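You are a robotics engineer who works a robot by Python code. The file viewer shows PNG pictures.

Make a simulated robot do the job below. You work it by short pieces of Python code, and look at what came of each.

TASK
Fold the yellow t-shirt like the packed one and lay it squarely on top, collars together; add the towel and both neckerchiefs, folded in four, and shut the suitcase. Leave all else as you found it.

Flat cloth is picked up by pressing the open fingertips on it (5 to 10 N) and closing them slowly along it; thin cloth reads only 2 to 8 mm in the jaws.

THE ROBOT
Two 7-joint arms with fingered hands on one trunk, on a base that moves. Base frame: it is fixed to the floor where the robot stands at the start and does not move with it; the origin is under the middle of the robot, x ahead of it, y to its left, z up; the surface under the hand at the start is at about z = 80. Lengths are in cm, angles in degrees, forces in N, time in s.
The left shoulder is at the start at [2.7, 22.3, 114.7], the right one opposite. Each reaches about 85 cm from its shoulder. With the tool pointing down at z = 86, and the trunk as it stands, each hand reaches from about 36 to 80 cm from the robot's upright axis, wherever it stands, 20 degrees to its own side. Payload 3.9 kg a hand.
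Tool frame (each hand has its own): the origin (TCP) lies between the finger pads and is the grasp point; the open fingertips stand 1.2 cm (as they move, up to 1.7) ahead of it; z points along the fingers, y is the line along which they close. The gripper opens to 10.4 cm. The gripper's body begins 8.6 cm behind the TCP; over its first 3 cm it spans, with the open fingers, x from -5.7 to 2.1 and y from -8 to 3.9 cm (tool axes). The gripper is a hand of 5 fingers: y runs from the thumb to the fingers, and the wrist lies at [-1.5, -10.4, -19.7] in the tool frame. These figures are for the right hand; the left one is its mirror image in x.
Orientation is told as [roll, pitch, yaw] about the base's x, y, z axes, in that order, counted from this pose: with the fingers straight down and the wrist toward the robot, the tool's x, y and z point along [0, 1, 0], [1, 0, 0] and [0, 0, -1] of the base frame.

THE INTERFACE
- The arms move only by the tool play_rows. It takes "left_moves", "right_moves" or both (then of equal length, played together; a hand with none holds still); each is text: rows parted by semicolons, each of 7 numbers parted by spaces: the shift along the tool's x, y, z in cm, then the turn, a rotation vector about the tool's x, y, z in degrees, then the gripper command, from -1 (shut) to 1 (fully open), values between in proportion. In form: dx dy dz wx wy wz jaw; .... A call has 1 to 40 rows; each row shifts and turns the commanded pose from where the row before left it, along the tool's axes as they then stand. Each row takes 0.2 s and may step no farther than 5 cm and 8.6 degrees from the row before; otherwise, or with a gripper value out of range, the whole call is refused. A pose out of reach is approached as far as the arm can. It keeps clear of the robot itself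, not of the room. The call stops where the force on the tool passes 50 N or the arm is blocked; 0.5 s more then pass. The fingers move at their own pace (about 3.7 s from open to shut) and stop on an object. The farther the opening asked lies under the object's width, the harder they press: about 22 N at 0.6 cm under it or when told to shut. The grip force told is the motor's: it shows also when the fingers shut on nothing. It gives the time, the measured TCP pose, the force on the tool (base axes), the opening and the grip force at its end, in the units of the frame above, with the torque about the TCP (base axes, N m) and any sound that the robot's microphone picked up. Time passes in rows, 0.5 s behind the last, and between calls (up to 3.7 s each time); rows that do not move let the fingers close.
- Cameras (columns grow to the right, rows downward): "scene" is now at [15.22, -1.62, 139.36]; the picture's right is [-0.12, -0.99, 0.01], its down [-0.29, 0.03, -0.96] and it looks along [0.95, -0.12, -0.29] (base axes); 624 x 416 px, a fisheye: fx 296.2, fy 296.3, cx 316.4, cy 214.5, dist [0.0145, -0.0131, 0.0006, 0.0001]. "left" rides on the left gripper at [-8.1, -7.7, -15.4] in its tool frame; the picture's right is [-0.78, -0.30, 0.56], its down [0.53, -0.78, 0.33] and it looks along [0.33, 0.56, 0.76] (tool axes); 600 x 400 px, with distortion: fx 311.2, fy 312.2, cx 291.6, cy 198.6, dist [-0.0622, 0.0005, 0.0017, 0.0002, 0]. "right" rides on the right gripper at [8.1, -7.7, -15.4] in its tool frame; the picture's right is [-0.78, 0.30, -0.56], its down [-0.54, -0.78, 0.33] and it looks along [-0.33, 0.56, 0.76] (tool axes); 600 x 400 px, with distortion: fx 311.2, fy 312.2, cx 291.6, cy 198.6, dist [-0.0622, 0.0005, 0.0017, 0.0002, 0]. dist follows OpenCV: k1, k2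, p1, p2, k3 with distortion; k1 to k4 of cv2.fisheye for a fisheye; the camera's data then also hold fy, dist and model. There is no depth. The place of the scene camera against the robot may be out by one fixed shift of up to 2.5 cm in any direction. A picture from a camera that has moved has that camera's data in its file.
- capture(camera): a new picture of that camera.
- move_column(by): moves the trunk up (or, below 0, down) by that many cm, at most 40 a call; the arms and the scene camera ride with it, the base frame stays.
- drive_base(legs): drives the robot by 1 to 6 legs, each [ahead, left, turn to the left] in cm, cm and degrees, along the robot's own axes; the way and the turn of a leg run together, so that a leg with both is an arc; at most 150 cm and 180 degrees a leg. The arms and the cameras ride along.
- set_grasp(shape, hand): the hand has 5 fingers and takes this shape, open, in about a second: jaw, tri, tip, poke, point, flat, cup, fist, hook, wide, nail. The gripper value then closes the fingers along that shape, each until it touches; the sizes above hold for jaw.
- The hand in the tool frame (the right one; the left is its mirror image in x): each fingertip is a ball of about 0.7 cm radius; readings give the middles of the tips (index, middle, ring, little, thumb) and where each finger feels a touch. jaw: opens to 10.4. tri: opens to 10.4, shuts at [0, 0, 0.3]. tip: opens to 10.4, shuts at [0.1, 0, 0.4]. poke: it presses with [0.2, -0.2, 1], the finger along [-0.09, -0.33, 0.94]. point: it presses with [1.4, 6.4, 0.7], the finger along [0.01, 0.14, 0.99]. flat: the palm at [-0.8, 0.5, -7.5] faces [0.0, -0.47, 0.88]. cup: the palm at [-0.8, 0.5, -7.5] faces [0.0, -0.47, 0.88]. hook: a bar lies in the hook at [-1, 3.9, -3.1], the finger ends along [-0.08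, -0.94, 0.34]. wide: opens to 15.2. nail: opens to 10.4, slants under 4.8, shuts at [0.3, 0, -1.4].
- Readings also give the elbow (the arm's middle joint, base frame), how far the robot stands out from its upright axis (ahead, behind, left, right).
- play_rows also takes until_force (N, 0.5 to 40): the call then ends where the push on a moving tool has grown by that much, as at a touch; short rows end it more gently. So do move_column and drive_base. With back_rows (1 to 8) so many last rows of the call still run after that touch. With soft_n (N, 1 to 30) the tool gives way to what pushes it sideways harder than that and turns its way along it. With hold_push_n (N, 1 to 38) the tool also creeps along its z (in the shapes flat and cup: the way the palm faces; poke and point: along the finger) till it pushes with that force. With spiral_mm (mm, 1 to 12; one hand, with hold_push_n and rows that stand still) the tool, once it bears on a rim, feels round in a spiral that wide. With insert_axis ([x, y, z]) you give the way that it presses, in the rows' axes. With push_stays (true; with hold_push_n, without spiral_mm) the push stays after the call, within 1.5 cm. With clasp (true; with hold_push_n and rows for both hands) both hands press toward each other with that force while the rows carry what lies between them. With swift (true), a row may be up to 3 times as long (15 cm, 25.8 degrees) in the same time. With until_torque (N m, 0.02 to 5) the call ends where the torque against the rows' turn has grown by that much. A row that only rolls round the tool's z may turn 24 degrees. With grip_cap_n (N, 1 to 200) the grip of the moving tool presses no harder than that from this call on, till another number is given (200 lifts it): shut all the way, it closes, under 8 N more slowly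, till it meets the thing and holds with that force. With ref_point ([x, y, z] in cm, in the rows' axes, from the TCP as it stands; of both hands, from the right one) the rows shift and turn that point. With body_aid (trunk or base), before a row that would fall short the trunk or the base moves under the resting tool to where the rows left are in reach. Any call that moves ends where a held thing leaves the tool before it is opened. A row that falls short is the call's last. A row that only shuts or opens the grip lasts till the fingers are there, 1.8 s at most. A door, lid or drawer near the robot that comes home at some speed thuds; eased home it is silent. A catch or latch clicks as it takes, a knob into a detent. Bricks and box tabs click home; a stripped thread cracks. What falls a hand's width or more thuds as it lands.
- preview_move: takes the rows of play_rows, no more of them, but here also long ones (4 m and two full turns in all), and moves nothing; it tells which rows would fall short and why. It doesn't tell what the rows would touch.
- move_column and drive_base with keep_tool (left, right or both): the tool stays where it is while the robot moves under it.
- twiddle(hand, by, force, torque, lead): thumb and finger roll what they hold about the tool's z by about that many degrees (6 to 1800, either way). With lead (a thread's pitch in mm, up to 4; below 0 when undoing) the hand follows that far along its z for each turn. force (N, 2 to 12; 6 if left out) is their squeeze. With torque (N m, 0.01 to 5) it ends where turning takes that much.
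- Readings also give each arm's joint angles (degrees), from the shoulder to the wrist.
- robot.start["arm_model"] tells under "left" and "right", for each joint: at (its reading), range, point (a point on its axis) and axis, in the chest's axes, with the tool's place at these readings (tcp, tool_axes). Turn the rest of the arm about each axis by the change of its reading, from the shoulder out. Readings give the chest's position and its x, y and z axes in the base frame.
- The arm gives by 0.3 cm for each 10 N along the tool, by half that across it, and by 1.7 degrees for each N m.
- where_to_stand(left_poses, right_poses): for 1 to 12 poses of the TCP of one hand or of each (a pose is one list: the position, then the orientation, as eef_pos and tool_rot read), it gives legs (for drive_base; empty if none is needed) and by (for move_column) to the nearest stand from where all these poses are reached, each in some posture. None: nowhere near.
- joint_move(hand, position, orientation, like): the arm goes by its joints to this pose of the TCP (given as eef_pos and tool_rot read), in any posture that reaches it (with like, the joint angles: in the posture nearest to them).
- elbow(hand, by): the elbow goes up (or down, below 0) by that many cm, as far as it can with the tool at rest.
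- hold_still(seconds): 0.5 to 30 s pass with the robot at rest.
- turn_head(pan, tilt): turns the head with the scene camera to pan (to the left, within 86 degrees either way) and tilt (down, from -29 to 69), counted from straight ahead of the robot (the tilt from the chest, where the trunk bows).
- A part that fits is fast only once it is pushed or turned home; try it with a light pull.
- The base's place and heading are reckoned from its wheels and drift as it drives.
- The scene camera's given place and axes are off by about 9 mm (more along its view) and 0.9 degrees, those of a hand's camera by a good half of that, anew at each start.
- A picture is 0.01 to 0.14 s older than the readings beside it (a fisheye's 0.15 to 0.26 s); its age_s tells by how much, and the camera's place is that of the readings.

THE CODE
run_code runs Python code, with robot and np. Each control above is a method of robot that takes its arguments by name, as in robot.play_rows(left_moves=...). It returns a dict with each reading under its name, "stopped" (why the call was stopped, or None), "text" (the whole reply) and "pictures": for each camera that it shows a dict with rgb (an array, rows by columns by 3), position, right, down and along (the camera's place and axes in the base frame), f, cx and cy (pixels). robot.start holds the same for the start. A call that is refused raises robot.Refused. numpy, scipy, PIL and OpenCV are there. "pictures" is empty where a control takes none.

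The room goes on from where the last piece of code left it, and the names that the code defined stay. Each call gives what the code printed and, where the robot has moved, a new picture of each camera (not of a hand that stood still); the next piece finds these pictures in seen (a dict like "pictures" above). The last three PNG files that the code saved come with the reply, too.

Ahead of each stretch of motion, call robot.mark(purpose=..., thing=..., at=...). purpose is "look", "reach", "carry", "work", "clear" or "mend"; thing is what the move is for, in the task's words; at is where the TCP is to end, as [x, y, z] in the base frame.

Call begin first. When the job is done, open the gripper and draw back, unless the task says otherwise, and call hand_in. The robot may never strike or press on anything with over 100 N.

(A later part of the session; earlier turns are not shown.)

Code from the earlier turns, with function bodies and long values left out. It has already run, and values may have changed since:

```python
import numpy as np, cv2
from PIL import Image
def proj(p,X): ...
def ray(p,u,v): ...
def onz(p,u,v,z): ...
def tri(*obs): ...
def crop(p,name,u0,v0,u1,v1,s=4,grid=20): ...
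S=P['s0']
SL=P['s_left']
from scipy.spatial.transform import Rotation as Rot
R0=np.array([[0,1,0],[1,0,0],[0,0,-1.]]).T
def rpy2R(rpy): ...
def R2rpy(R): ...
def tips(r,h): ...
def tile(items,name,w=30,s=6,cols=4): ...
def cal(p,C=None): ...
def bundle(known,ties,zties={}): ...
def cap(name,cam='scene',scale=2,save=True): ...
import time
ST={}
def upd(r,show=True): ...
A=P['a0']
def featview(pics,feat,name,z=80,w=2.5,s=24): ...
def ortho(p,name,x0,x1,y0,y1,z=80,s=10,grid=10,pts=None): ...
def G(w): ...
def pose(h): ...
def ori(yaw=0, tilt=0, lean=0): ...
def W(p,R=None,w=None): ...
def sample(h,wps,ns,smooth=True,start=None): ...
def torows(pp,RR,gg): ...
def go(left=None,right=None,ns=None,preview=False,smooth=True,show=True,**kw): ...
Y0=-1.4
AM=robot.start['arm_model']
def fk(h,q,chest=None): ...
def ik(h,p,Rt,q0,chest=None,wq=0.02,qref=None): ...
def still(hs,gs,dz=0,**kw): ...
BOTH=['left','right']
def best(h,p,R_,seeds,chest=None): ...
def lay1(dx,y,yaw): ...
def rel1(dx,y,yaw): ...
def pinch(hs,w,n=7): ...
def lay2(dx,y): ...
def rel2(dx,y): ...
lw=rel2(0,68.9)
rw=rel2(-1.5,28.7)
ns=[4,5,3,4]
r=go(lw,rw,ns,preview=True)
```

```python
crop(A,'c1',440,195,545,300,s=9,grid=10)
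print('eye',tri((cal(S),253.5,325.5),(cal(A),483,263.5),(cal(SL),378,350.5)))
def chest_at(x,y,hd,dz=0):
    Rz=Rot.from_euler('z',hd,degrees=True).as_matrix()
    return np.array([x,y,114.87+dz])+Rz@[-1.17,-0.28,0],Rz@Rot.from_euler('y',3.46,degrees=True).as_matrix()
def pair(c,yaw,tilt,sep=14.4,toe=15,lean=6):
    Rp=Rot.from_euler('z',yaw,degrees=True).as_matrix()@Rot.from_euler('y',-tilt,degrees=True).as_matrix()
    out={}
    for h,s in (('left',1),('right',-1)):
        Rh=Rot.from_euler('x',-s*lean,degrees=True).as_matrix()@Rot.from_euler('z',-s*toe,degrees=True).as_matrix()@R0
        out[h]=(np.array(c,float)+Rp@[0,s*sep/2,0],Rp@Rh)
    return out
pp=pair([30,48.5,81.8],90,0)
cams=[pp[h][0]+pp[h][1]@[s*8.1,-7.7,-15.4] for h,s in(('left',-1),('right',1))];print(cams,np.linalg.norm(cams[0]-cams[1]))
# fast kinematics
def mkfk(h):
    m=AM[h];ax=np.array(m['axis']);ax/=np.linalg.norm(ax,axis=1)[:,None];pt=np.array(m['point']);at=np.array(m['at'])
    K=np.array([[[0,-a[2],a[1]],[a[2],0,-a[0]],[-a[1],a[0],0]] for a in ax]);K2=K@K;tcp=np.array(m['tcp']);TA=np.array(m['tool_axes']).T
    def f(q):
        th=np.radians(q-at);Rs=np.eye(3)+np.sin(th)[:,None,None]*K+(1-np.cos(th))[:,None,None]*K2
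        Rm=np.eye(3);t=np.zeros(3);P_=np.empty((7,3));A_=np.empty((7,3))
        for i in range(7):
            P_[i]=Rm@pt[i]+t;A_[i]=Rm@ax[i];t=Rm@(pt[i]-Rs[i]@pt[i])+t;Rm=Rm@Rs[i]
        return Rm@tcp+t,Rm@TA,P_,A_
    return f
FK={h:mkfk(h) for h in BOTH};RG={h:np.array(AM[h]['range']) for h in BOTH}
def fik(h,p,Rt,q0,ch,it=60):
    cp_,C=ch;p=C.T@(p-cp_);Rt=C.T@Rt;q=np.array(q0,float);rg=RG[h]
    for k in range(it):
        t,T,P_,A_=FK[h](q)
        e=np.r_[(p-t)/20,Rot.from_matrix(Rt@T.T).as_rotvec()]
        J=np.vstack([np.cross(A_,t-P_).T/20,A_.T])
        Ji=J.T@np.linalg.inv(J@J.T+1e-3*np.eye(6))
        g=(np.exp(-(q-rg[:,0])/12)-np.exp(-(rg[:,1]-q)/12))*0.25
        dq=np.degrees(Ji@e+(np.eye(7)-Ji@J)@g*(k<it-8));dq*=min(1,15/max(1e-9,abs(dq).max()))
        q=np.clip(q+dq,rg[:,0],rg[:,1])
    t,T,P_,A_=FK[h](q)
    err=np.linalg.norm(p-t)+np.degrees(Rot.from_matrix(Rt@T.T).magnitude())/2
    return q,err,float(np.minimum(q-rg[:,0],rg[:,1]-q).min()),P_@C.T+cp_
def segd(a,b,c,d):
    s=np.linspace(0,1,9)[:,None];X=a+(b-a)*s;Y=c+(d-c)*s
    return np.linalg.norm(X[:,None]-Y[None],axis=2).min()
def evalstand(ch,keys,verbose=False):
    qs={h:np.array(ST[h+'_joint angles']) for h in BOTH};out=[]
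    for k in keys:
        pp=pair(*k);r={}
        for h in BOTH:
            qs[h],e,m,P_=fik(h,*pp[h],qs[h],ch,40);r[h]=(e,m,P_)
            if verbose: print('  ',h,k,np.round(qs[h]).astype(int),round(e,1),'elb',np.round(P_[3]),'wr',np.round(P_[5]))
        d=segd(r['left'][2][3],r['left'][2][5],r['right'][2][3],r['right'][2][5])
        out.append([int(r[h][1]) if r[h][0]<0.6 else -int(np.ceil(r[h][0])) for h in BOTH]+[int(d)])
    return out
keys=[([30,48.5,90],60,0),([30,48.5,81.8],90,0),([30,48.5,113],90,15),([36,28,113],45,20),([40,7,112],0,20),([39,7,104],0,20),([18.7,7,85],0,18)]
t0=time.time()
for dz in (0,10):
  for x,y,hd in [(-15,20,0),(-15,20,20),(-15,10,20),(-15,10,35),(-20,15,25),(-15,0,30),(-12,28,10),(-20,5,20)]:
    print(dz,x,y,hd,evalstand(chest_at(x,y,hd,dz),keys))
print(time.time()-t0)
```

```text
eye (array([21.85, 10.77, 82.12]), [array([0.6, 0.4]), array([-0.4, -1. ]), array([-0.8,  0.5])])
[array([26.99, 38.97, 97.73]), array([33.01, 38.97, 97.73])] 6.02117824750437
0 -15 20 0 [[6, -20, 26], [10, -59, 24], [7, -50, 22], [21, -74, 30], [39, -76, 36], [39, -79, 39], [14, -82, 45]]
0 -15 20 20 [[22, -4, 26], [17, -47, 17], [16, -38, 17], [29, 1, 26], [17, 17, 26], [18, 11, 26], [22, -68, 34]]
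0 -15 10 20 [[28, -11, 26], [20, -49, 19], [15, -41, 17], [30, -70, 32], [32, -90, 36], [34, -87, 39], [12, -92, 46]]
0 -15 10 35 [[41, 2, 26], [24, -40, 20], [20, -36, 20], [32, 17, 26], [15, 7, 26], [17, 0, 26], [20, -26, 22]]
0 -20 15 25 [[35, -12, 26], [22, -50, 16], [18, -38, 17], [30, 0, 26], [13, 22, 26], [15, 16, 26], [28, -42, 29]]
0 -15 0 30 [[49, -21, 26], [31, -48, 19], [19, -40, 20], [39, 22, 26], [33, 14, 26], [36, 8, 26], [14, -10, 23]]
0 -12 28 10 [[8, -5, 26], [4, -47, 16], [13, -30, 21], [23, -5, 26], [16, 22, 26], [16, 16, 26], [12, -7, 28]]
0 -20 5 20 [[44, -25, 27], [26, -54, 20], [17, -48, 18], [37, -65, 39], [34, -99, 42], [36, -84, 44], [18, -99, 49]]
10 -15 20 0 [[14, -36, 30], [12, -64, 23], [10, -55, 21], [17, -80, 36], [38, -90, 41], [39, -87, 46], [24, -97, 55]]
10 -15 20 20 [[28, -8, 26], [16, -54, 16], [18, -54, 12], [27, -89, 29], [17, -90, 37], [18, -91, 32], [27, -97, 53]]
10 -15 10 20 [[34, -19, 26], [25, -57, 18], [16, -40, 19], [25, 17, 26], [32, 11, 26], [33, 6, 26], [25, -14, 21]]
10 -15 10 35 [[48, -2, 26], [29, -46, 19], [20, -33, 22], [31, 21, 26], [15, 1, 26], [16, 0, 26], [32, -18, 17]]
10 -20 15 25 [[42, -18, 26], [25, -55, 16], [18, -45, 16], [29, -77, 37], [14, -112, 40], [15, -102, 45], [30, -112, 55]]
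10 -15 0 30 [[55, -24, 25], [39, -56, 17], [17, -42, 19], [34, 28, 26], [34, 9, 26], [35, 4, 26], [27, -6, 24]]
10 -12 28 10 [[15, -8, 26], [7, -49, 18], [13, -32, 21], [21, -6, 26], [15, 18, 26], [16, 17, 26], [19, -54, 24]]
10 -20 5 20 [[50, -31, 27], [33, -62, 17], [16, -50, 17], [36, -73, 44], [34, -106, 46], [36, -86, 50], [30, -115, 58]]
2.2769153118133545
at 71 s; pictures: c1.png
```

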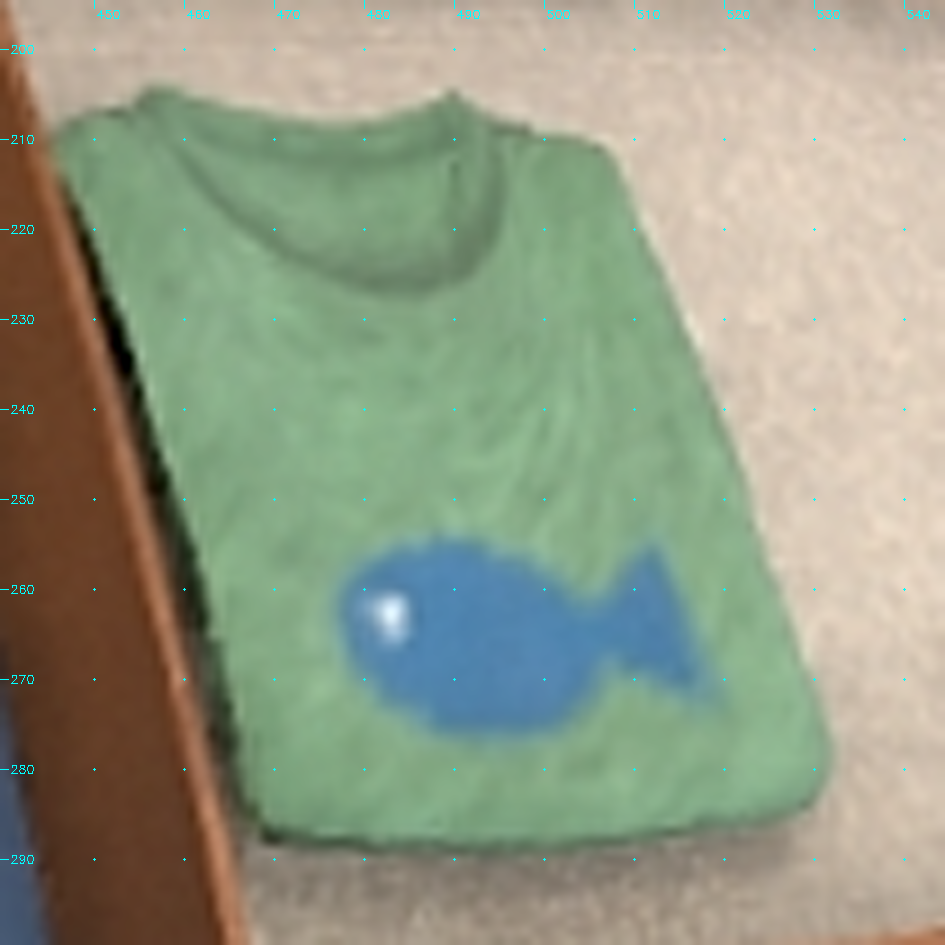

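```python
QR=np.array([55,40,-45,95,45,-80,25.])
def evalstand(ch,keys,verbose=False,q0=None):
    qs=dict(q0) if q0 else {'left':np.array(ST['left_joint angles']),'right':QR};out=[]
    for k in keys:
        pp=pair(*k);r={}
        for h in BOTH:
            qs[h],e,m,P_=fik(h,*pp[h],qs[h],ch,40);r[h]=(e,m,P_)
            if verbose: print('  ',h,k,np.round(qs[h]).astype(int),round(e,1),'elb',np.round(P_[3]),'wr',np.round(P_[5]))
        d=segd(r['left'][2][3],r['left'][2][5],r['right'][2][3],r['right'][2][5])
        out.append([int(r[h][1]) if r[h][0]<0.6 else -int(np.ceil(r[h][0])) for h in BOTH]+[int(d)])
    return out
for dz in (0,10):
  for x,y,hd in [(-15,20,0),(-15,20,20),(-15,10,20),(-20,20,10),(-20,15,25),(-12,28,10),(-17,28,0),(-17,35,0)]:
    print(dz,x,y,hd,evalstand(chest_at(x,y,hd,dz),keys))
evalstand(chest_at(-17,22,10,0),keys,True)
```

```text
0 -15 20 0 [[6, 4, 26], [10, -22, 25], [7, -16, 21], [21, -133, 30], [39, -158, 36], [39, -156, 37], [14, -158, 45]]
0 -15 20 20 [[22, 33, 26], [17, 8, 17], [16, 23, 21], [29, 39, 26], [17, 17, 26], [18, 11, 26], [22, -16, 31]]
0 -15 10 20 [[28, 14, 26], [20, -10, 20], [15, -5, 17], [30, -144, 32], [32, -145, 36], [34, -157, 39], [12, -155, 46]]
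0 -20 20 10 [[24, 12, 26], [17, -9, 15], [13, -7, 16], [28, 51, 26], [24, 34, 26], [26, 28, 26], [26, -2, 27]]
0 -20 15 25 [[35, 28, 26], [22, -7, 16], [18, -3, 15], [30, -148, 32], [13, -147, 35], [15, -163, 39], [28, -161, 45]]
0 -12 28 10 [[8, 34, 26], [4, 18, 20], [13, 26, 22], [23, 39, 26], [16, 22, 26], [16, 16, 26], [12, -7, 28]]
0 -17 28 0 [[10, 17, 26], [6, -12, 17], [11, -5, 13], [22, -134, 28], [25, -154, 35], [26, -163, 38], [19, -163, 44]]
0 -17 35 0 [[13, 28, 26], [0, -3, 13], [11, 5, 11], [21, -87, 10], [12, -137, 3], [14, -156, 37], [10, -184, 38]]
10 -15 20 0 [[14, -4, 27], [12, -18, 21], [10, -17, 21], [17, -142, 36], [38, -166, 38], [39, -164, 45], [24, -170, 55]]
10 -15 20 20 [[28, 31, 26], [16, -5, 18], [18, 26, 21], [27, 35, 26], [17, 12, 26], [18, 11, 26], [27, 6, 26]]
10 -15 10 20 [[34, 9, 26], [25, -13, 18], [16, -3, 17], [25, -152, 38], [32, -160, 41], [33, -161, 46], [25, -161, 56]]
10 -20 20 10 [[31, 3, 24], [18, -14, 15], [15, -5, 13], [27, -152, 38], [25, -164, 42], [26, -166, 46], [32, -167, 55]]
10 -20 15 25 [[42, 24, 26], [25, -11, 16], [18, -2, 17], [29, 45, 26], [14, 18, 26], [15, 17, 26], [30, 7, 26]]
10 -12 28 10 [[15, 33, 26], [7, 4, 17], [13, 28, 22], [21, 34, 26], [15, 18, 26], [16, 17, 26], [19, 11, 26]]
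10 -17 28 0 [[17, 14, 25], [8, -13, 17], [14, -3, 14], [22, 56, 26], [25, 36, 26], [25, 34, 26], [24, 18, 26]]
10 -17 35 0 [[15, 26, 25], [5, -6, 12], [13, -128, 31], [18, -107, 18], [13, -159, 39], [13, -180, 44], [14, -180, 54]]
   left ([30, 48.5, 90], 60, 0) [ 90  53 -98 126  44 -91 112] 0.0 elb [ -2.  73. 113.] wr [ 14.  47. 109.]
   right ([30, 48.5, 90], 60, 0) [ 75  -2 -64  55  75 -64 -16] 0.0 elb [ 20.   8. 105.] wr [ 37.  33. 109.]
   left ([30, 48.5, 81.8], 90, 0) [  91   33 -113  114   54 -100  153] 0.0 elb [  7.  65. 112.] wr [ 17.  39. 101.]
   right ([30, 48.5, 81.8], 90, 0) [ 78 -23 -58   2  91 -70 -77] 6.0 elb [ 15.  19. 108.] wr [ 40.  35. 100.]
   left ([30, 48.5, 113], 90, 15) [ 149   19 -127  111   97 -101  134] 0.0 elb [ -1.  56. 140.] wr [ 17.  34. 129.]
   right ([30, 48.5, 113], 90, 15) [106 -21 -49   2 104 -85 -68] 2.2 elb [ 16.  18. 123.] wr [ 42.  33. 128.]
   left ([36, 28, 113], 45, 20) [ 136   12 -110  108   72  -88  112] 0.0 elb [  5.  53. 136.] wr [ 15.  26. 128.]
   right ([36, 28, 113], 45, 20) [ 170  -23  -67    2   86 -115 -172] 138.4 elb [ -7.  16. 144.] wr [ -2.  28. 171.]
   left ([40, 7, 112], 0, 20) [117   1 -97  82  61 -57  71] 0.0 elb [ 12.  48. 128.] wr [ 24.  20. 127.]
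   right ([40, 7, 112], 0, 20) [ 170  -23  -46    2  107 -103 -172] 151.2 elb [ -7.  15. 144.] wr [ -2.  27. 171.]
   left ([39, 7, 104], 0, 20) [106   2 -97  88  47 -60  78] 0.0 elb [ 14.  49. 122.] wr [ 23.  20. 119.]
   right ([39, 7, 104], 0, 20) [ 170  -23  -75    2   77  -81 -172] 160.9 elb [ -7.  16. 143.] wr [ -2.  28. 171.]
   left ([18.7, 7, 85], 0, 18) [  78    2 -109  119   12  -90  101] 0.0 elb [ 13.  49. 105.] wr [  4.  20. 100.]
   right ([18.7, 7, 85], 0, 18) [ 170  -23  -61    2   92 -115 -172] 159.7 elb [ -7.  16. 144.] wr [ -2.  28. 171.]
at 71 s; pictures: none, as the robot has not moved
```

```python
kp=[([30,48.5,90],65,0),([30,48.5,81.8],90,0),([30,48.5,112],90,15)]
res=[]
for dz in (0,6):
 for x in (-18,-14,-10):
  for y in (16,22,28,34):
    for hd in (15,25,35):
        o=np.array(evalstand(chest_at(x,y,hd,dz),kp));res.append((min(o[:,:2].min(),o[:,2].min()),dz,x,y,hd,o.tolist()))
for r_ in sorted(res,reverse=True)[:10]: print(r_)
kq=[([38,7,112],0,18),([39,7,104],0,18),([18.7,7,85],0,18)]
res=[]
for dz in (0,6):
 for x in (-22,-18,-14):
  for y in (2,8,14):
    for hd in (0,10):
        o=np.array(evalstand(chest_at(x,y,hd,dz),kq));res.append((o[:,:2].min(),dz,x,y,hd,o.tolist()))
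for r_ in sorted(res,reverse=True)[:10]: print(r_)
```

```text
(np.int64(21), 6, -14, 16, 35, [[34, 45, 26], [21, 29, 22], [21, 43, 24]])
(np.int64(20), 0, -10, 16, 35, [[25, 45, 26], [20, 37, 25], [20, 42, 26]])
(np.int64(20), 0, -14, 16, 35, [[31, 45, 26], [21, 33, 23], [20, 39, 24]])
(np.int64(20), 0, -18, 16, 35, [[33, 44, 26], [23, 22, 20], [20, 36, 22]])
(np.int64(19), 6, -10, 16, 35, [[29, 45, 26], [19, 34, 24], [21, 45, 26]])
(np.int64(19), 0, -14, 22, 35, [[27, 44, 26], [19, 45, 23], [19, 38, 25]])
(np.int64(18), 6, -14, 22, 35, [[28, 50, 26], [18, 42, 23], [20, 42, 25]])
(np.int64(18), 6, -18, 22, 35, [[31, 51, 26], [20, 37, 20], [18, 39, 23]])
(np.int64(18), 0, -10, 22, 35, [[23, 43, 26], [18, 47, 25], [19, 40, 26]])
(np.int64(18), 0, -18, 22, 35, [[29, 45, 26], [21, 41, 21], [18, 35, 23]])
(np.int64(16), 6, -22, 8, 0, [[44, 36, 26], [45, 44, 26], [17, 16, 26]])
(np.int64(15), 6, -22, 2, 10, [[51, 30, 26], [51, 38, 26], [21, 15, 26]])
(np.int64(15), 6, -22, 2, 0, [[41, 35, 26], [43, 44, 26], [15, 21, 26]])
(np.int64(14), 6, -22, 14, 0, [[47, 38, 26], [47, 42, 26], [22, 14, 26]])
(np.int64(11), 6, -18, 8, 0, [[34, 32, 26], [35, 35, 26], [12, 11, 26]])
(np.int64(10), 6, -18, 2, 10, [[41, 26, 26], [42, 29, 26], [14, 10, 26]])
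(np.int64(10), 6, -22, 8, 10, [[43, 33, 26], [43, 35, 26], [23, 10, 26]])
(np.int64(9), 6, -18, 2, 0, [[32, 30, 26], [33, 38, 26], [9, 15, 26]])
(np.int64(9), 0, -22, 8, 0, [[47, 33, 26], [45, 42, 26], [10, 9, 26]])
(np.int64(8), 6, -18, 14, 0, [[39, 32, 26], [40, 33, 26], [17, 8, 26]])
at 71 s; pictures: none, as the robot has not moved
```

```python
chn=(np.array(ST['chest position']),np.array(ST['chest axes']).T)
q0=np.array(ST['right_joint angles']);p0=np.array(ST['right_eef_pos'])
def sweep(h,q0,q1,show=False):
    p0=fk(h,q0)[0];p1=fk(h,q1)[0];dev=0;zmin=1e3;pts=[]
    for s in np.linspace(0,1,13):
        p,T,P_,_=fk(h,q0+(q1-q0)*s);u=(p1-p0)/np.linalg.norm(p1-p0);t=np.clip((p-p0)@u,0,np.linalg.norm(p1-p0))
        dev=max(dev,np.linalg.norm(p-p0-t*u));zmin=min(zmin,p[2])
        if show: print('  ',np.round(p),'fing',np.round(p+T@[0,4,1]),'cam',np.round(p+T@[8.1,-7.7,-15.4]),'wr',np.round(P_[5]))
    return dev,zmin
out=[]
for tgt in ([40,46,102],[40,50,108],[45,45,112],[36,44,110],[45,50,118]):
  for yaw in (20,50,70):
    for tl in (0,20,40):
        q1,e,m,_=fik('right',np.array(tgt,float),ori(yaw,tl,6),QR,chn)
        if e<0.5: 
            d,z=sweep('right',q0,q1);out.append((round(d,1),round(z),tgt,yaw,tl,np.round(q1).astype(int).tolist()))
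for o in sorted(out)[:14]: print(o)
```

```text
(np.float64(18.6), 93, [45, 50, 118], 20, 40, [72, 35, -35, 101, 46, -61, 27])
(np.float64(19.0), 93, [45, 45, 112], 20, 40, [61, 42, -31, 103, 50, -52, 21])
(np.float64(19.5), 93, [36, 44, 110], 20, 40, [48, 54, -25, 123, 48, -53, 33])
(np.float64(19.8), 93, [40, 46, 102], 20, 40, [42, 47, -31, 115, 37, -43, 31])
(np.float64(19.9), 93, [40, 50, 108], 20, 40, [53, 42, -34, 117, 36, -55, 35])
(np.float64(22.6), 93, [45, 50, 118], 20, 20, [88, 32, -46, 86, 61, -76, 25])
(np.float64(23.4), 93, [45, 45, 112], 20, 20, [77, 39, -41, 91, 61, -72, 19])
(np.float64(23.7), 93, [45, 50, 118], 50, 40, [74, 33, -30, 79, 92, -61, -21])
(np.float64(23.8), 93, [36, 44, 110], 50, 40, [51, 51, -21, 102, 101, -54, -23])
(np.float64(23.9), 93, [45, 45, 112], 50, 40, [66, 38, -27, 79, 99, -60, -32])
(np.float64(24.1), 93, [40, 50, 108], 50, 40, [56, 42, -30, 97, 92, -51, -21])
(np.float64(24.5), 93, [45, 50, 118], 20, 0, [105, 25, -63, 63, 78, -86, 19])
(np.float64(25.2), 93, [36, 44, 110], 20, 20, [69, 51, -37, 113, 63, -73, 30])
(np.float64(25.2), 93, [40, 50, 108], 20, 20, [71, 40, -44, 106, 54, -73, 33])
at 71 s; pictures: none, as the robot has not moved
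```

```python
out=[]
for tgt in ([44,42,100],[44,44,106],[48,42,106],[48,44,100],[50,46,108]):
  for yaw in (15,30,45):
    for tl in (30,40,50):
        q1,e,m,_=fik('right',np.array(tgt,float),ori(yaw,tl,6),QR,chn)
        if e<0.5 and q1[5]<-18: 
            d,z=sweep('right',q0,q1);out.append((round(float(d),1),round(z),tgt,yaw,tl,np.round(q1).astype(int).tolist()))
for o in sorted(out)[:16]: print(o)
o=sorted(out)[0];sweep('right',q0,np.array(o[-1]),True)
```

```text
(16.2, 93, [44, 44, 106], 15, 50, [43, 44, -29, 111, 27, -37, 34])
(16.5, 93, [50, 46, 108], 15, 50, [54, 36, -33, 97, 30, -36, 28])
(16.6, 93, [48, 42, 106], 15, 50, [47, 43, -30, 100, 35, -32, 26])
(16.7, 93, [44, 42, 100], 15, 50, [34, 45, -27, 107, 24, -27, 33])
(17.3, 93, [48, 44, 100], 15, 50, [41, 39, -31, 99, 25, -26, 30])
(17.4, 93, [44, 44, 106], 30, 50, [47, 49, -32, 101, 72, -26, -4])
(18.4, 93, [50, 46, 108], 30, 50, [57, 39, -34, 87, 75, -29, -12])
(18.8, 93, [48, 42, 106], 30, 50, [52, 45, -32, 90, 85, -28, -20])
(19.3, 93, [50, 46, 108], 15, 40, [60, 36, -36, 94, 39, -48, 25])
(19.4, 93, [44, 44, 106], 15, 40, [51, 45, -32, 109, 37, -48, 31])
(19.5, 93, [48, 42, 106], 15, 40, [54, 42, -32, 98, 43, -44, 22])
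(19.9, 93, [44, 42, 100], 15, 40, [42, 47, -31, 107, 35, -39, 29])
(20.3, 93, [48, 44, 100], 15, 40, [48, 40, -35, 98, 35, -38, 26])
(20.5, 93, [44, 44, 106], 30, 40, [52, 47, -30, 100, 69, -41, 0])
(20.8, 93, [50, 46, 108], 30, 40, [62, 37, -34, 85, 70, -44, -6])
(21.0, 93, [48, 42, 106], 30, 40, [57, 43, -31, 88, 77, -42, -11])
   [39. 29. 93.] fing [43. 29. 92.] cam [ 33.  38. 109.] wr [ 30.  28. 114.]
   [40. 37. 95.] fing [44. 37. 94.] cam [ 34.  39. 113.] wr [ 30.  29. 113.]
   [40. 44. 99.] fing [44. 44. 98.] cam [ 34.  39. 117.] wr [ 29.  30. 113.]
   [ 39.  49. 105.] fing [ 43.  49. 103.] cam [ 35.  36. 119.] wr [ 29.  30. 113.]
   [ 39.  51. 111.] fing [ 42.  52. 109.] cam [ 36.  34. 119.] wr [ 29.  31. 112.]
   [ 39.  50. 117.] fing [ 42.  52. 115.] cam [ 38.  31. 117.] wr [ 28.  31. 112.]
   [ 40.  48. 121.] fing [ 43.  51. 119.] cam [ 38.  31. 114.] wr [ 27.  32. 112.]
   [ 42.  45. 122.] fing [ 44.  49. 121.] cam [ 38.  32. 110.] wr [ 27.  33. 112.]
   [ 44.  43. 121.] fing [ 45.  47. 122.] cam [ 36.  35. 106.] wr [ 26.  33. 111.]
   [ 46.  41. 119.] fing [ 47.  45. 120.] cam [ 33.  39. 104.] wr [ 26.  34. 111.]
   [ 46.  41. 115.] fing [ 48.  44. 117.] cam [ 30.  42. 105.] wr [ 25.  34. 111.]
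   [ 46.  42. 110.] fing [ 48.  44. 113.] cam [ 27.  45. 107.] wr [ 25.  35. 111.]
   [ 44.  44. 106.] fing [ 47.  45. 108.] cam [ 25.  46. 110.] wr [ 24.  35. 111.]
at 71 s; pictures: none, as the robot has not moved
```

```python
robot.mark(purpose="reach", thing="yellow t-shirt", at=[43,58.4,97])
try:
    upd(robot.joint_move(hand='right',position=[44,44,106],orientation=R2rpy(ori(15,50,6)).tolist(),like=[43,44,-29,111,27,-37,34]))
    def PW(keys,w=None,**k):
        ws=w if isinstance(w,list) else [w]*len(keys)
        pp=[pair(*kk,**k) for kk in keys]
        return [[W(q[h][0],q[h][1],wi) for q,wi in zip(pp,ws)] for h in BOTH]
    lw,rw=PW([([37,62.3,97],57,0)],7.5)
    go(lw,rw,[14],preview=True)
except robot.Refused as ex: print(ex)
```

```text
t 75.6 stopped: None | base [-17.15, 63.51, -0.5] trunk [-26.3, 12.8]
  left [40.99, 69.72, 93.05] [-0.1, 4.1, -1.4] F [-0.6, 0.1, 0.5] w 4.77 g 0.0 elb [16.2, 97.6, 113.0] q [90.3, 24.6, -87.1, 87.3, 57.6, -76.0, 64.8]
  right [44.0, 44.05, 106.05] [6.1, -50.0, 14.8] F [0.5, -0.1, 1.7] w 4.8 g 0.0 elb [2.4, 13.8, 108.8] q [73.0, 59.9, -71.5, 110.9, 3.7, -29.9, 80.6]
every row is in reach
left fingertips at the last pose, as now bent (base frame): [[33.8, 67.9, 96.7], [32.7, 69.2, 96.5], [31.5, 70.4, 96.8], [30.6, 71.7, 97.8], [28.6, 64.0, 96.6]]
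right fingertips at the last pose, as now bent (base frame): [[43.4, 61.6, 96.7], [45.0, 61.0, 96.5], [46.7, 60.6, 96.7], [48.2, 60.3, 97.8], [42.0, 55.3, 96.5]]
at 76 s; pictures: scene, right
```

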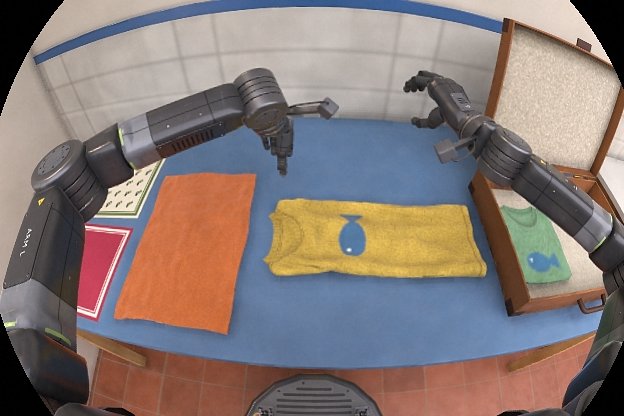

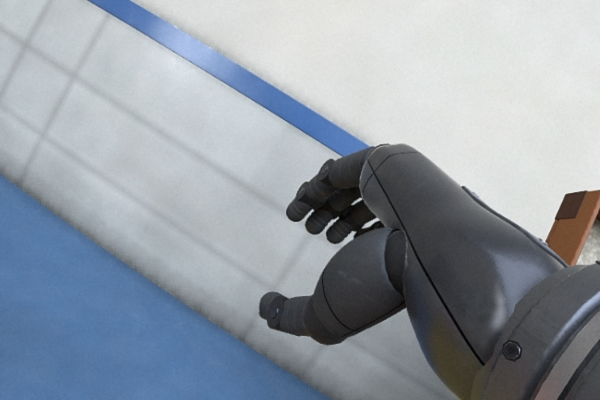

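```python
def camgap(lw,rw,ns):
    a=sample('left',lw,ns);b=sample('right',rw,ns)
    ca=a[0]+a[1]@np.array([-8.1,-7.7,-15.4]);cb=b[0]+b[1]@np.array([8.1,-7.7,-15.4])
    return np.round(np.linalg.norm(ca-cb,axis=1),1)
print(camgap(lw,rw,[14]))
def leg_to(x,y,hd):
    bx,by,bh=ST['robot x, y, heading'];th=np.radians(hd-bh);c,s=np.cos(np.radians(bh)),np.sin(np.radians(bh))
    d=np.array([[c,s],[-s,c]])@[x-bx,y-by]
    if abs(th)>1e-3:
        V=np.array([[np.sin(th),-(1-np.cos(th))],[1-np.cos(th),np.sin(th)]])/th;d=np.linalg.solve(V,d)
    return [round(float(d[0]),1),round(float(d[1]),1),round(float(hd-bh),1)]
print(leg_to(-16,20,33))
if camgap(lw,rw,[14]).min()>5.5:
    go(lw,rw,[14])
```

```text
[18.2 17.5 16.7 15.8 14.9 13.9 12.9 11.8 10.6  9.5  8.3  7.3  6.4  6.
  6. ]
[-11.2, -42.7, 33.5]
t 78.9 stopped: None | base [-17.15, 63.51, -0.5] trunk [-26.3, 12.8]
  left [31.03, 66.28, 97.01] [-5.8, -1.5, 42.1] F [-0.3, 0.3, 0.0] w 7.63 g 0.0 elb [17.8, 91.8, 116.8] q [97.6, 14.1, -91.3, 103.1, 60.1, -109.5, 127.6]
  right [43.1, 58.42, 97.0] [5.8, -1.4, 72.1] F [0.4, -0.3, 0.2] w 7.55 g 0.0 elb [16.0, 35.9, 125.2] q [115.5, 11.4, -140.0, 55.4, -4.1, 52.5, 115.2]
  > left joints allow a turn about the tool's z of: [270.0, -60.0]
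  > right joints allow a turn about the tool's z of: [30.0, -20.0]
at 79 s; pictures: scene, right, left
```

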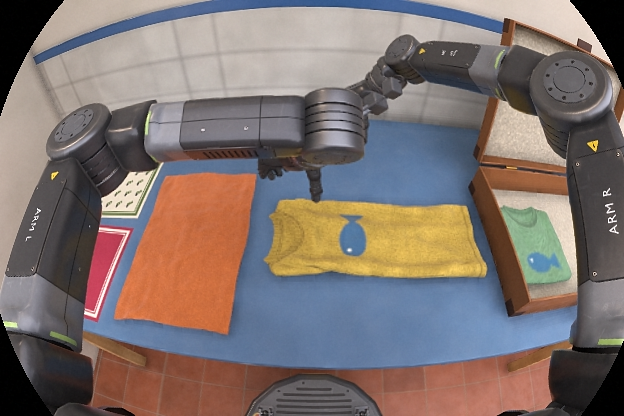

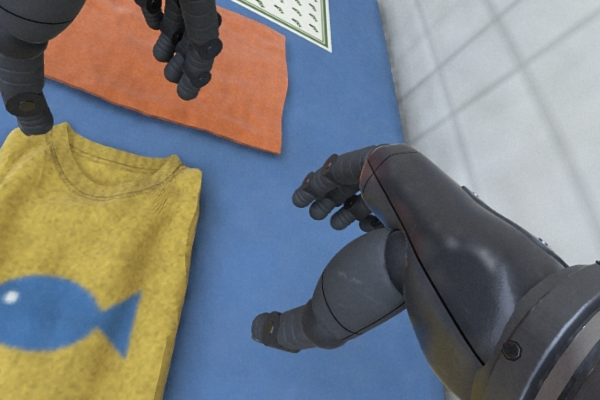

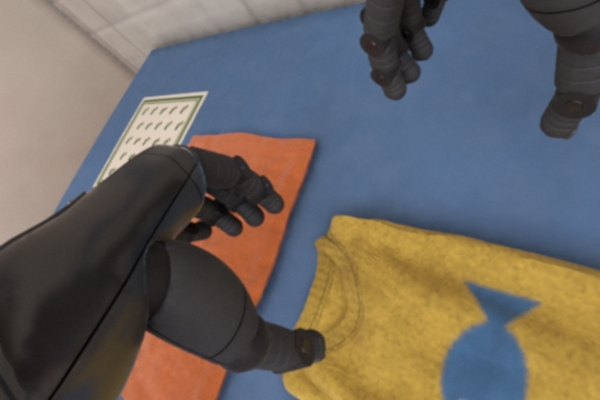

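```python
def tostand(key,stand):
    # a pair key given for another stand, told as seen from the present one
    c,yaw,tl=key;bx,by,bh=ST['robot x, y, heading']
    d=Rot.from_euler('z',bh-stand[2],degrees=True).apply([c[0]-stand[0],c[1]-stand[1],0])
    return ([bx+d[0],by+d[1],c[2]],yaw+bh-stand[2],tl)
SP=(-16,20,33);SQ=(-24,7,0)
def longprev(keys,ns,**k):
    lw,rw=PW(keys,**k);a={}
    for h,wps in (('left',lw),('right',rw)):
        pp,RR,gg=sample(h,wps,ns,False);rows=[]
        for i in range(len(pp)-1):
            rows.append(' '.join('%.3f'%v for v in np.r_[RR[i].T@(pp[i+1]-pp[i]),np.degrees(Rot.from_matrix(RR[i].T@RR[i+1]).as_rotvec()),gg[i+1]]))
        a[h+'_moves']='; '.join(rows)
    t=robot.preview_move(**a)['text'];print([l for l in t.split('\n') if 'fingertips' not in l])
for tl in (10,20,30):
    keys=[tostand(([30,48.5,81.8],90,0),SP),tostand(([30,48.5,112],90,tl*.7),SP),tostand(([38,7,112],0,tl),SQ),tostand(([39,7,104],0,18),SQ),tostand(([18.7,7,85],0,18),SQ)]
    longprev(keys,[4,8,12,3,8])
```

```text
['right hand would fall short: row 23, 24 (row 23: joint 5, 7 at its end (1 is at the shoulder); short by 0.1 cm and 5.0 degrees; another posture of the arm reaches the last pose; with body_aid the robot looks for a place from which the rows are in reach)']
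['right hand would fall short: row 23, 24 (row 23: joint 5, 7 at its end (1 is at the shoulder); short by 0.1 cm and 5.0 degrees; another posture of the arm reaches the last pose; with body_aid the robot looks for a place from which the rows are in reach)']
['every row is in reach']
at 79 s; pictures: scene
```

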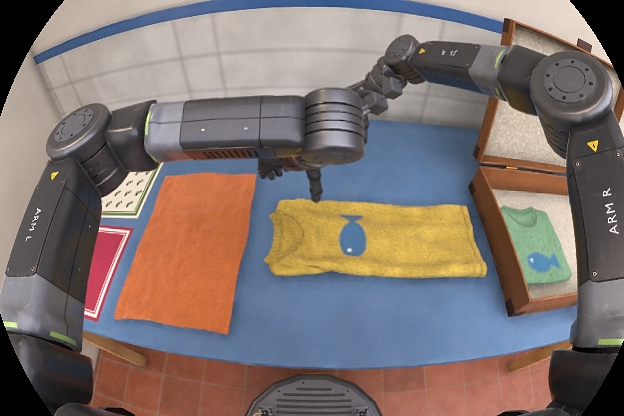

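```python
robot.mark(purpose="reach", thing="yellow t-shirt", at=[37.2,48.5,97])
upd(robot.drive_base(legs=[leg_to(*SP)]))
p=cap('d0');DL=cap('d0l','left',save=False);DR=cap('d0r','right',save=False)
im=np.vstack([ortho(cal(q),None,15,46,20,82,z=81,s=14,grid=0) for q in (p,DL,DR)])
for k in range(3):
    for x in (20,25,30,35,40,45): im[k*434+(46-x)*14,::3]=255
for y in range(25,82,5): im[::3,(82-y)*14]=255
Image.fromarray(im).save('t1.png')
```

```text
t 82.1 stopped: None | base [-16.04, 20.21, 33.2] trunk [-26.2, 12.9]
  left [22.74, 48.69, 97.02] [-5.8, -1.5, 75.5] F [0.0, -0.1, 0.1] w 7.63 g 0.0 elb [-2.3, 62.7, 116.8] q [97.6, 14.1, -91.2, 103.1, 60.1, -109.5, 127.5]
  right [37.12, 48.79, 97.02] [5.7, -1.5, 105.7] F [0.1, 0.3, 0.0] w 7.55 g 0.2 elb [27.0, 15.1, 125.3] q [115.5, 11.5, -140.0, 55.5, -4.1, 52.4, 114.9]
at 82 s; pictures: scene, right, left, d0.png, t1.png
```

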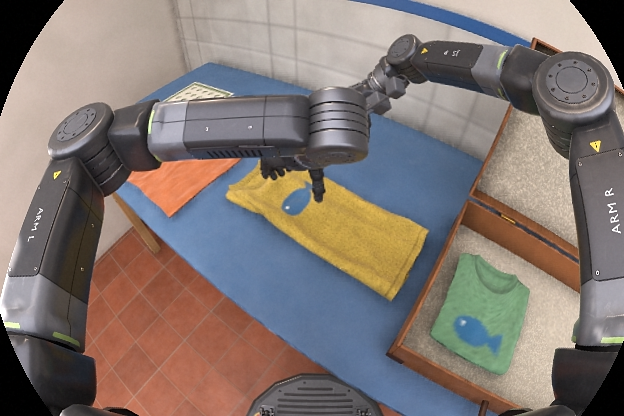

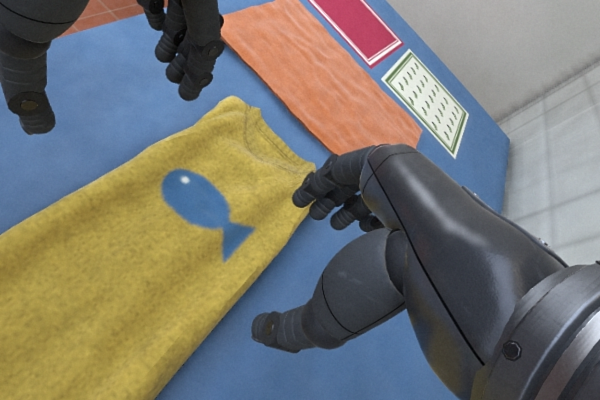

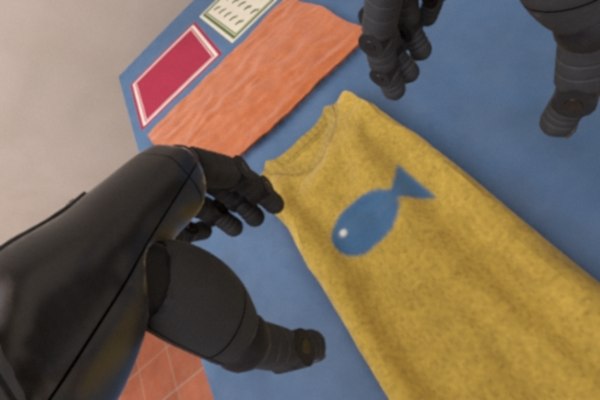

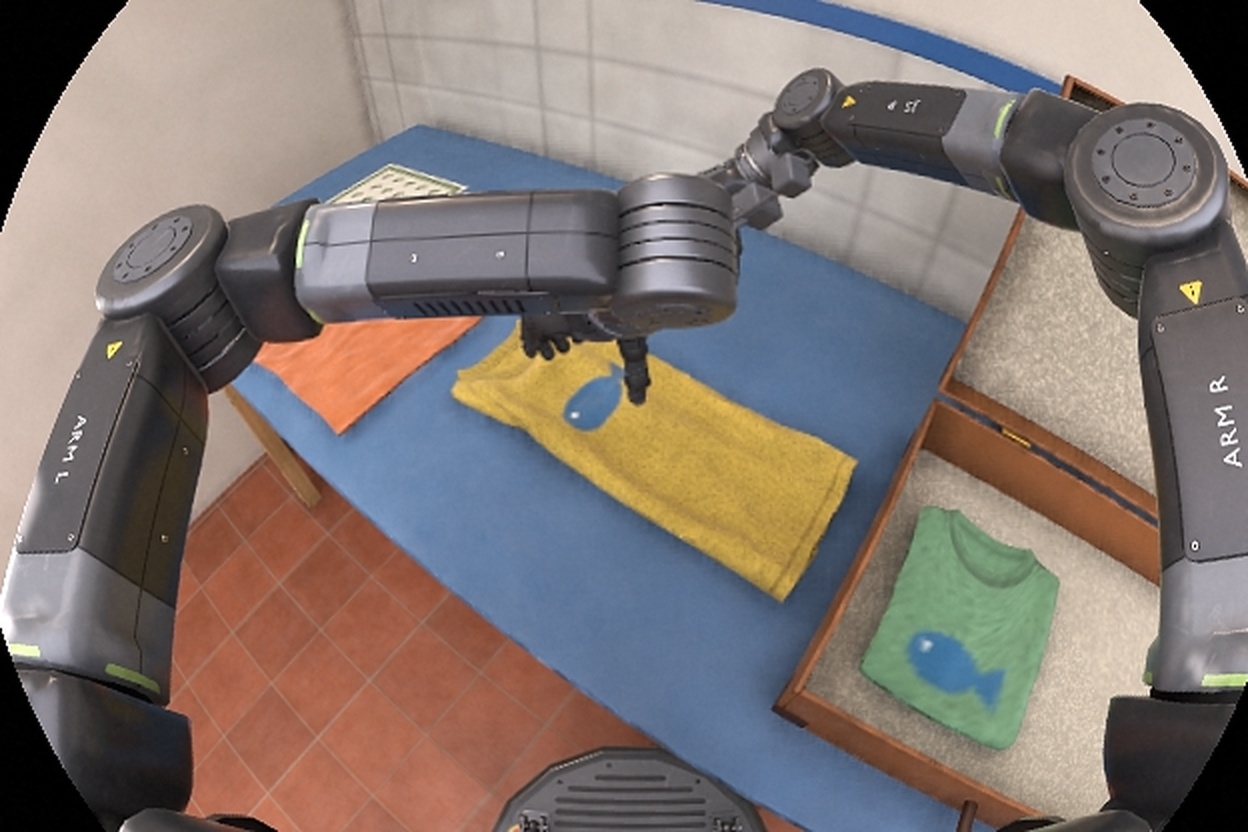

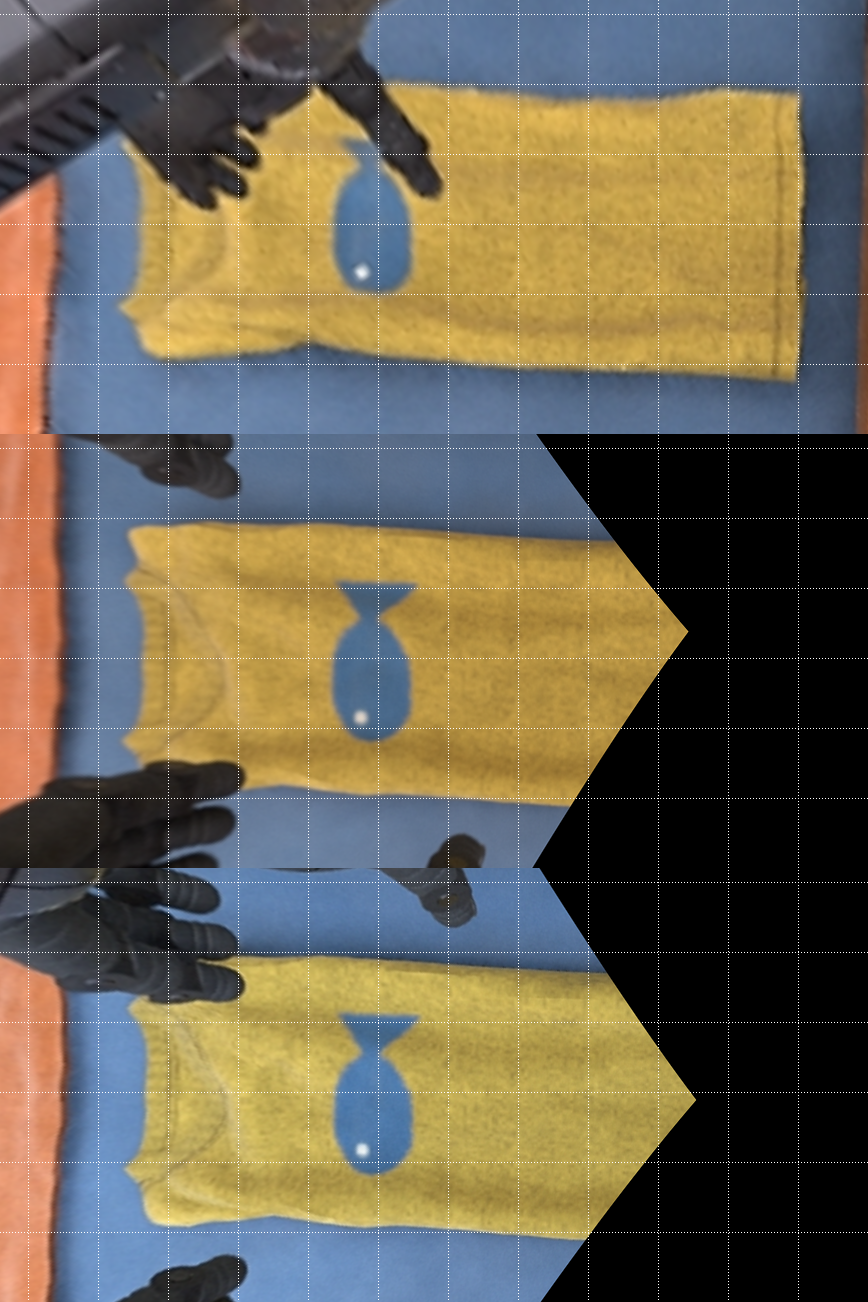

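```python
PK=dict(sep=14.0)
lw,rw=PW([([29.55,48.3,82.7],89,0)],7.5,**PK)
r=go(lw,rw,[7],preview=True)
if 'fall short' not in r['text']:
    robot.mark(purpose="reach", thing="yellow t-shirt", at=[36.55,48.2,81.6])
    go(lw,rw,[7])
    robot.mark(purpose="work", thing="yellow t-shirt", at=[36.55,48.2,81.6])
    pinch(BOTH,7.5,8)
    p=cap('d1')
```

```text
every row is in reach
left fingertips at the last pose, as now bent (base frame): [[24.5, 52.5, 82.5], [22.8, 52.9, 82.3], [21.1, 53.5, 82.5], [19.6, 54.1, 83.8], [21.4, 44.1, 82.3]]
right fingertips at the last pose, as now bent (base frame): [[34.9, 52.3, 82.4], [36.5, 52.7, 82.3], [38.2, 53.1, 82.5], [39.7, 53.7, 83.8], [37.6, 43.8, 82.2]]
t 84.3 stopped: None | base [-16.04, 20.2, 33.2] trunk [-26.2, 12.9]
  left [22.54, 48.44, 82.73] [-5.7, -1.4, 74.0] F [-0.3, -0.3, 0.2] w 7.63 g 0.1 elb [-1.6, 61.8, 111.2] q [88.6, 11.8, -107.1, 99.6, 50.1, -95.8, 135.7]
  right [36.56, 48.16, 82.74] [6.0, -1.6, 104.1] F [0.1, 0.3, -0.1] w 7.55 g 0.1 elb [29.2, 14.3, 115.1] q [96.6, 15.3, -127.5, 54.3, -21.3, 42.5, 115.6]
  > left joints allow a turn about the tool's z of: [110.0, -60.0]
  > right joints allow a turn about the tool's z of: [30.0, -20.0]
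t 86.1 stopped: None | base [-16.04, 20.2, 33.2] trunk [-26.2, 12.9]
  left [22.69, 48.39, 81.55] [-5.8, -1.5, 74.0] F [-1.2, 0.0, 5.3] w 7.22 g 0.1 elb [-1.5, 61.5, 110.4] q [87.2, 11.3, -107.8, 98.1, 48.8, -94.8, 135.7]
  right [36.44, 48.17, 81.49] [5.8, -1.6, 104.0] F [0.8, -0.3, 7.8] w 7.5 g 0.1 elb [29.1, 14.6, 114.1] q [94.9, 14.9, -127.2, 53.1, -21.4, 41.9, 114.7]
  > left_mean force: [-0.51, 0.03, 2.75]
  > right_mean force: [0.56, 0.11, 3.41]
  > left joints allow a turn about the tool's z of: [360.0, -60.0]
  > right joints allow a turn about the tool's z of: [30.0, -20.0]
t 92.7 stopped: None | base [-16.04, 20.2, 33.2] trunk [-26.2, 12.9]
  left [22.9, 48.63, 81.44] [-6.0, -2.0, 74.1] F [2.0, 1.7, 8.6] w 1.17 g 22.3 elb [-1.4, 61.4, 110.3] q [87.0, 11.2, -107.9, 97.6, 48.1, -94.7, 135.6]
  right [36.3, 48.42, 81.36] [5.8, -2.1, 104.0] F [-2.3, 1.8, 9.0] w 1.03 g 22.1 elb [29.1, 14.6, 113.9] q [94.4, 14.8, -126.8, 52.9, -21.3, 41.7, 114.2]
  > left_mean force: [0.7, 1.03, 7.54]
  > right_mean force: [-0.92, 1.22, 7.64]
  > left joints allow a turn about the tool's z of: [360.0, -60.0]
  > right joints allow a turn about the tool's z of: [30.0, -20.0]
at 93 s; pictures: scene, right, left, d1.png
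```

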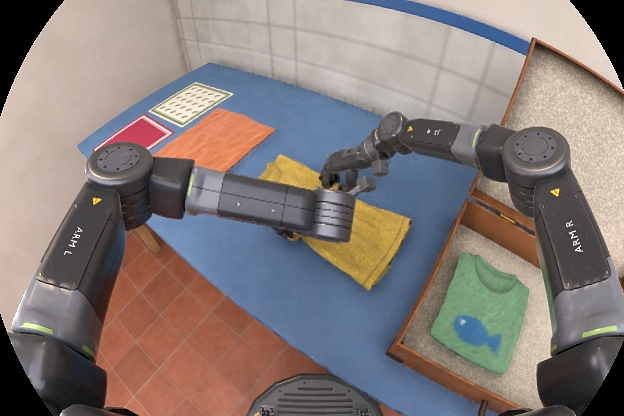

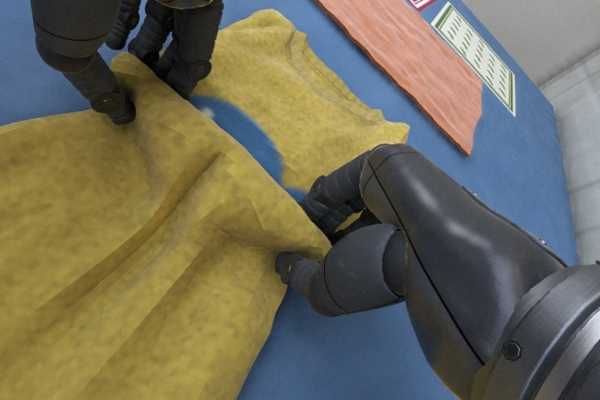

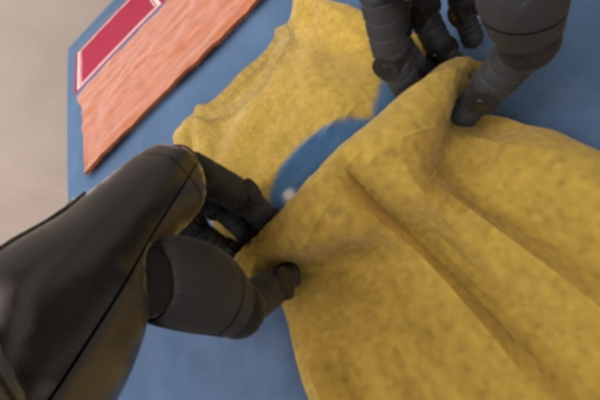

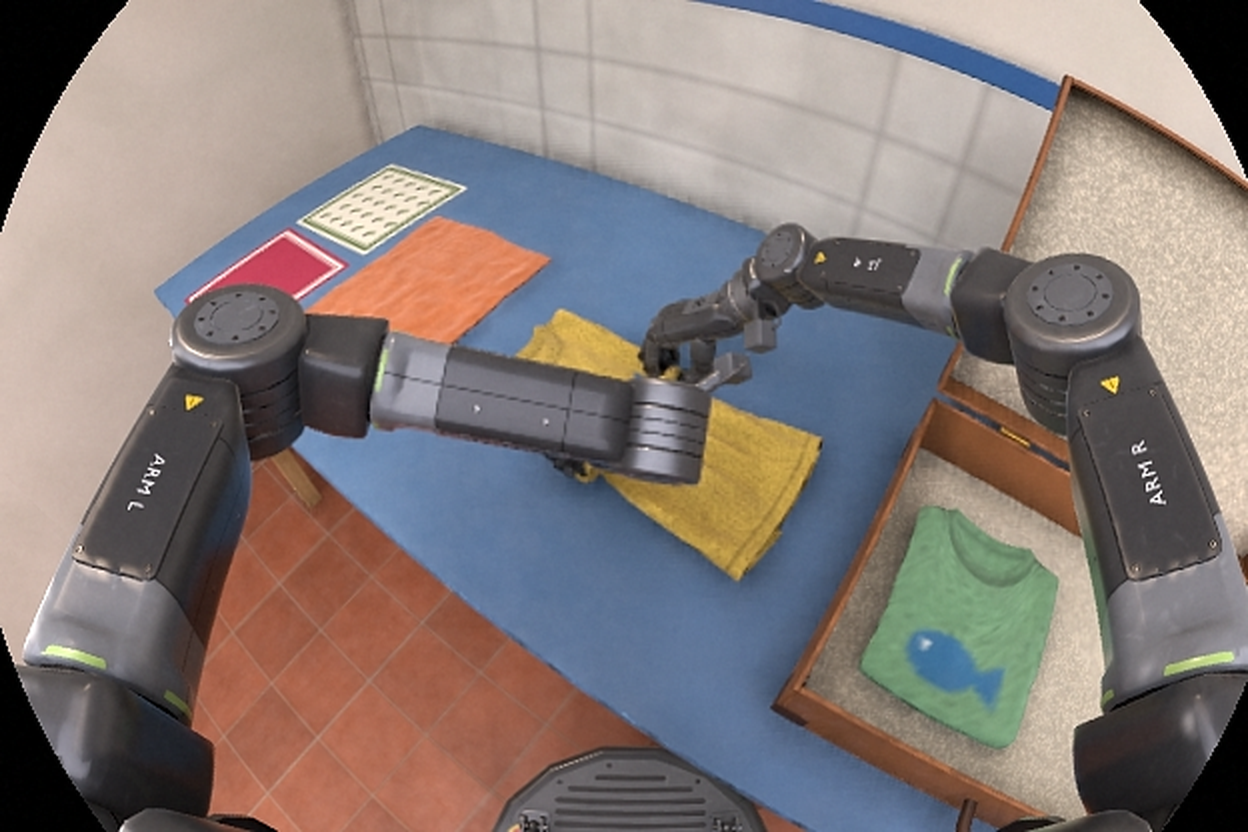

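```python
PK=dict(sep=13.7)
keys=[([29.55,48.4,86],89,0),([29.55,48.4,112],89,21)]
longprev([keys[0],keys[1],tostand(([38,7,112],0,30),SQ),tostand(([39,7,104],0,18),SQ),tostand(([18.7,7,85],0,18),SQ)],[2,10,12,3,8],**PK)
lw,rw=PW(keys,**PK)
r=go(lw,rw,[4,14],preview=True)
if 'fall short' not in r['text']:
    robot.mark(purpose="carry", thing="yellow t-shirt", at=[36.4,48.3,112])
    go(lw,rw,[4,14]);p=cap('d2')
```

```text
['right hand would fall short: row 23, 24 (row 23: joint 5, 7 at its end (1 is at the shoulder); short by 0.2 cm and 6.0 degrees; another posture of the arm reaches the last pose; with body_aid the robot looks for a place from which the rows are in reach)']
every row is in reach
left fingertips at the last pose, as now bent (base frame): [[23.7, 49.6, 111.7], [22.0, 50.1, 111.7], [20.3, 50.2, 111.9], [18.7, 50.2, 113.0], [22.6, 48.0, 111.2]]
right fingertips at the last pose, as now bent (base frame): [[35.4, 49.3, 111.5], [37.1, 49.8, 111.7], [38.7, 49.8, 111.8], [40.3, 49.9, 112.9], [36.4, 47.8, 111.2]]
t 101.5 stopped: None | base [-16.04, 20.2, 33.2] trunk [-26.2, 12.9]
  left [22.68, 48.45, 111.48] [0.3, -21.2, 72.6] F [0.4, -0.1, -0.2] w 0.9 g 22.0 elb [-4.3, 53.3, 135.3] q [134.0, 1.9, -110.6, 98.6, 81.6, -103.6, 124.1]
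  right [36.38, 48.22, 111.48] [0.0, -21.3, 105.1] F [-0.5, 0.3, -0.2] w 0.7 g 22.2 elb [28.7, 5.0, 127.2] q [120.7, 29.6, -117.2, 70.3, -16.7, 45.2, 120.9]
  > left joints allow a turn about the tool's z of: [240.0, -70.0]
  > right joints allow a turn about the tool's z of: [40.0, -50.0]
at 102 s; pictures: scene, right, left, d2.png
```

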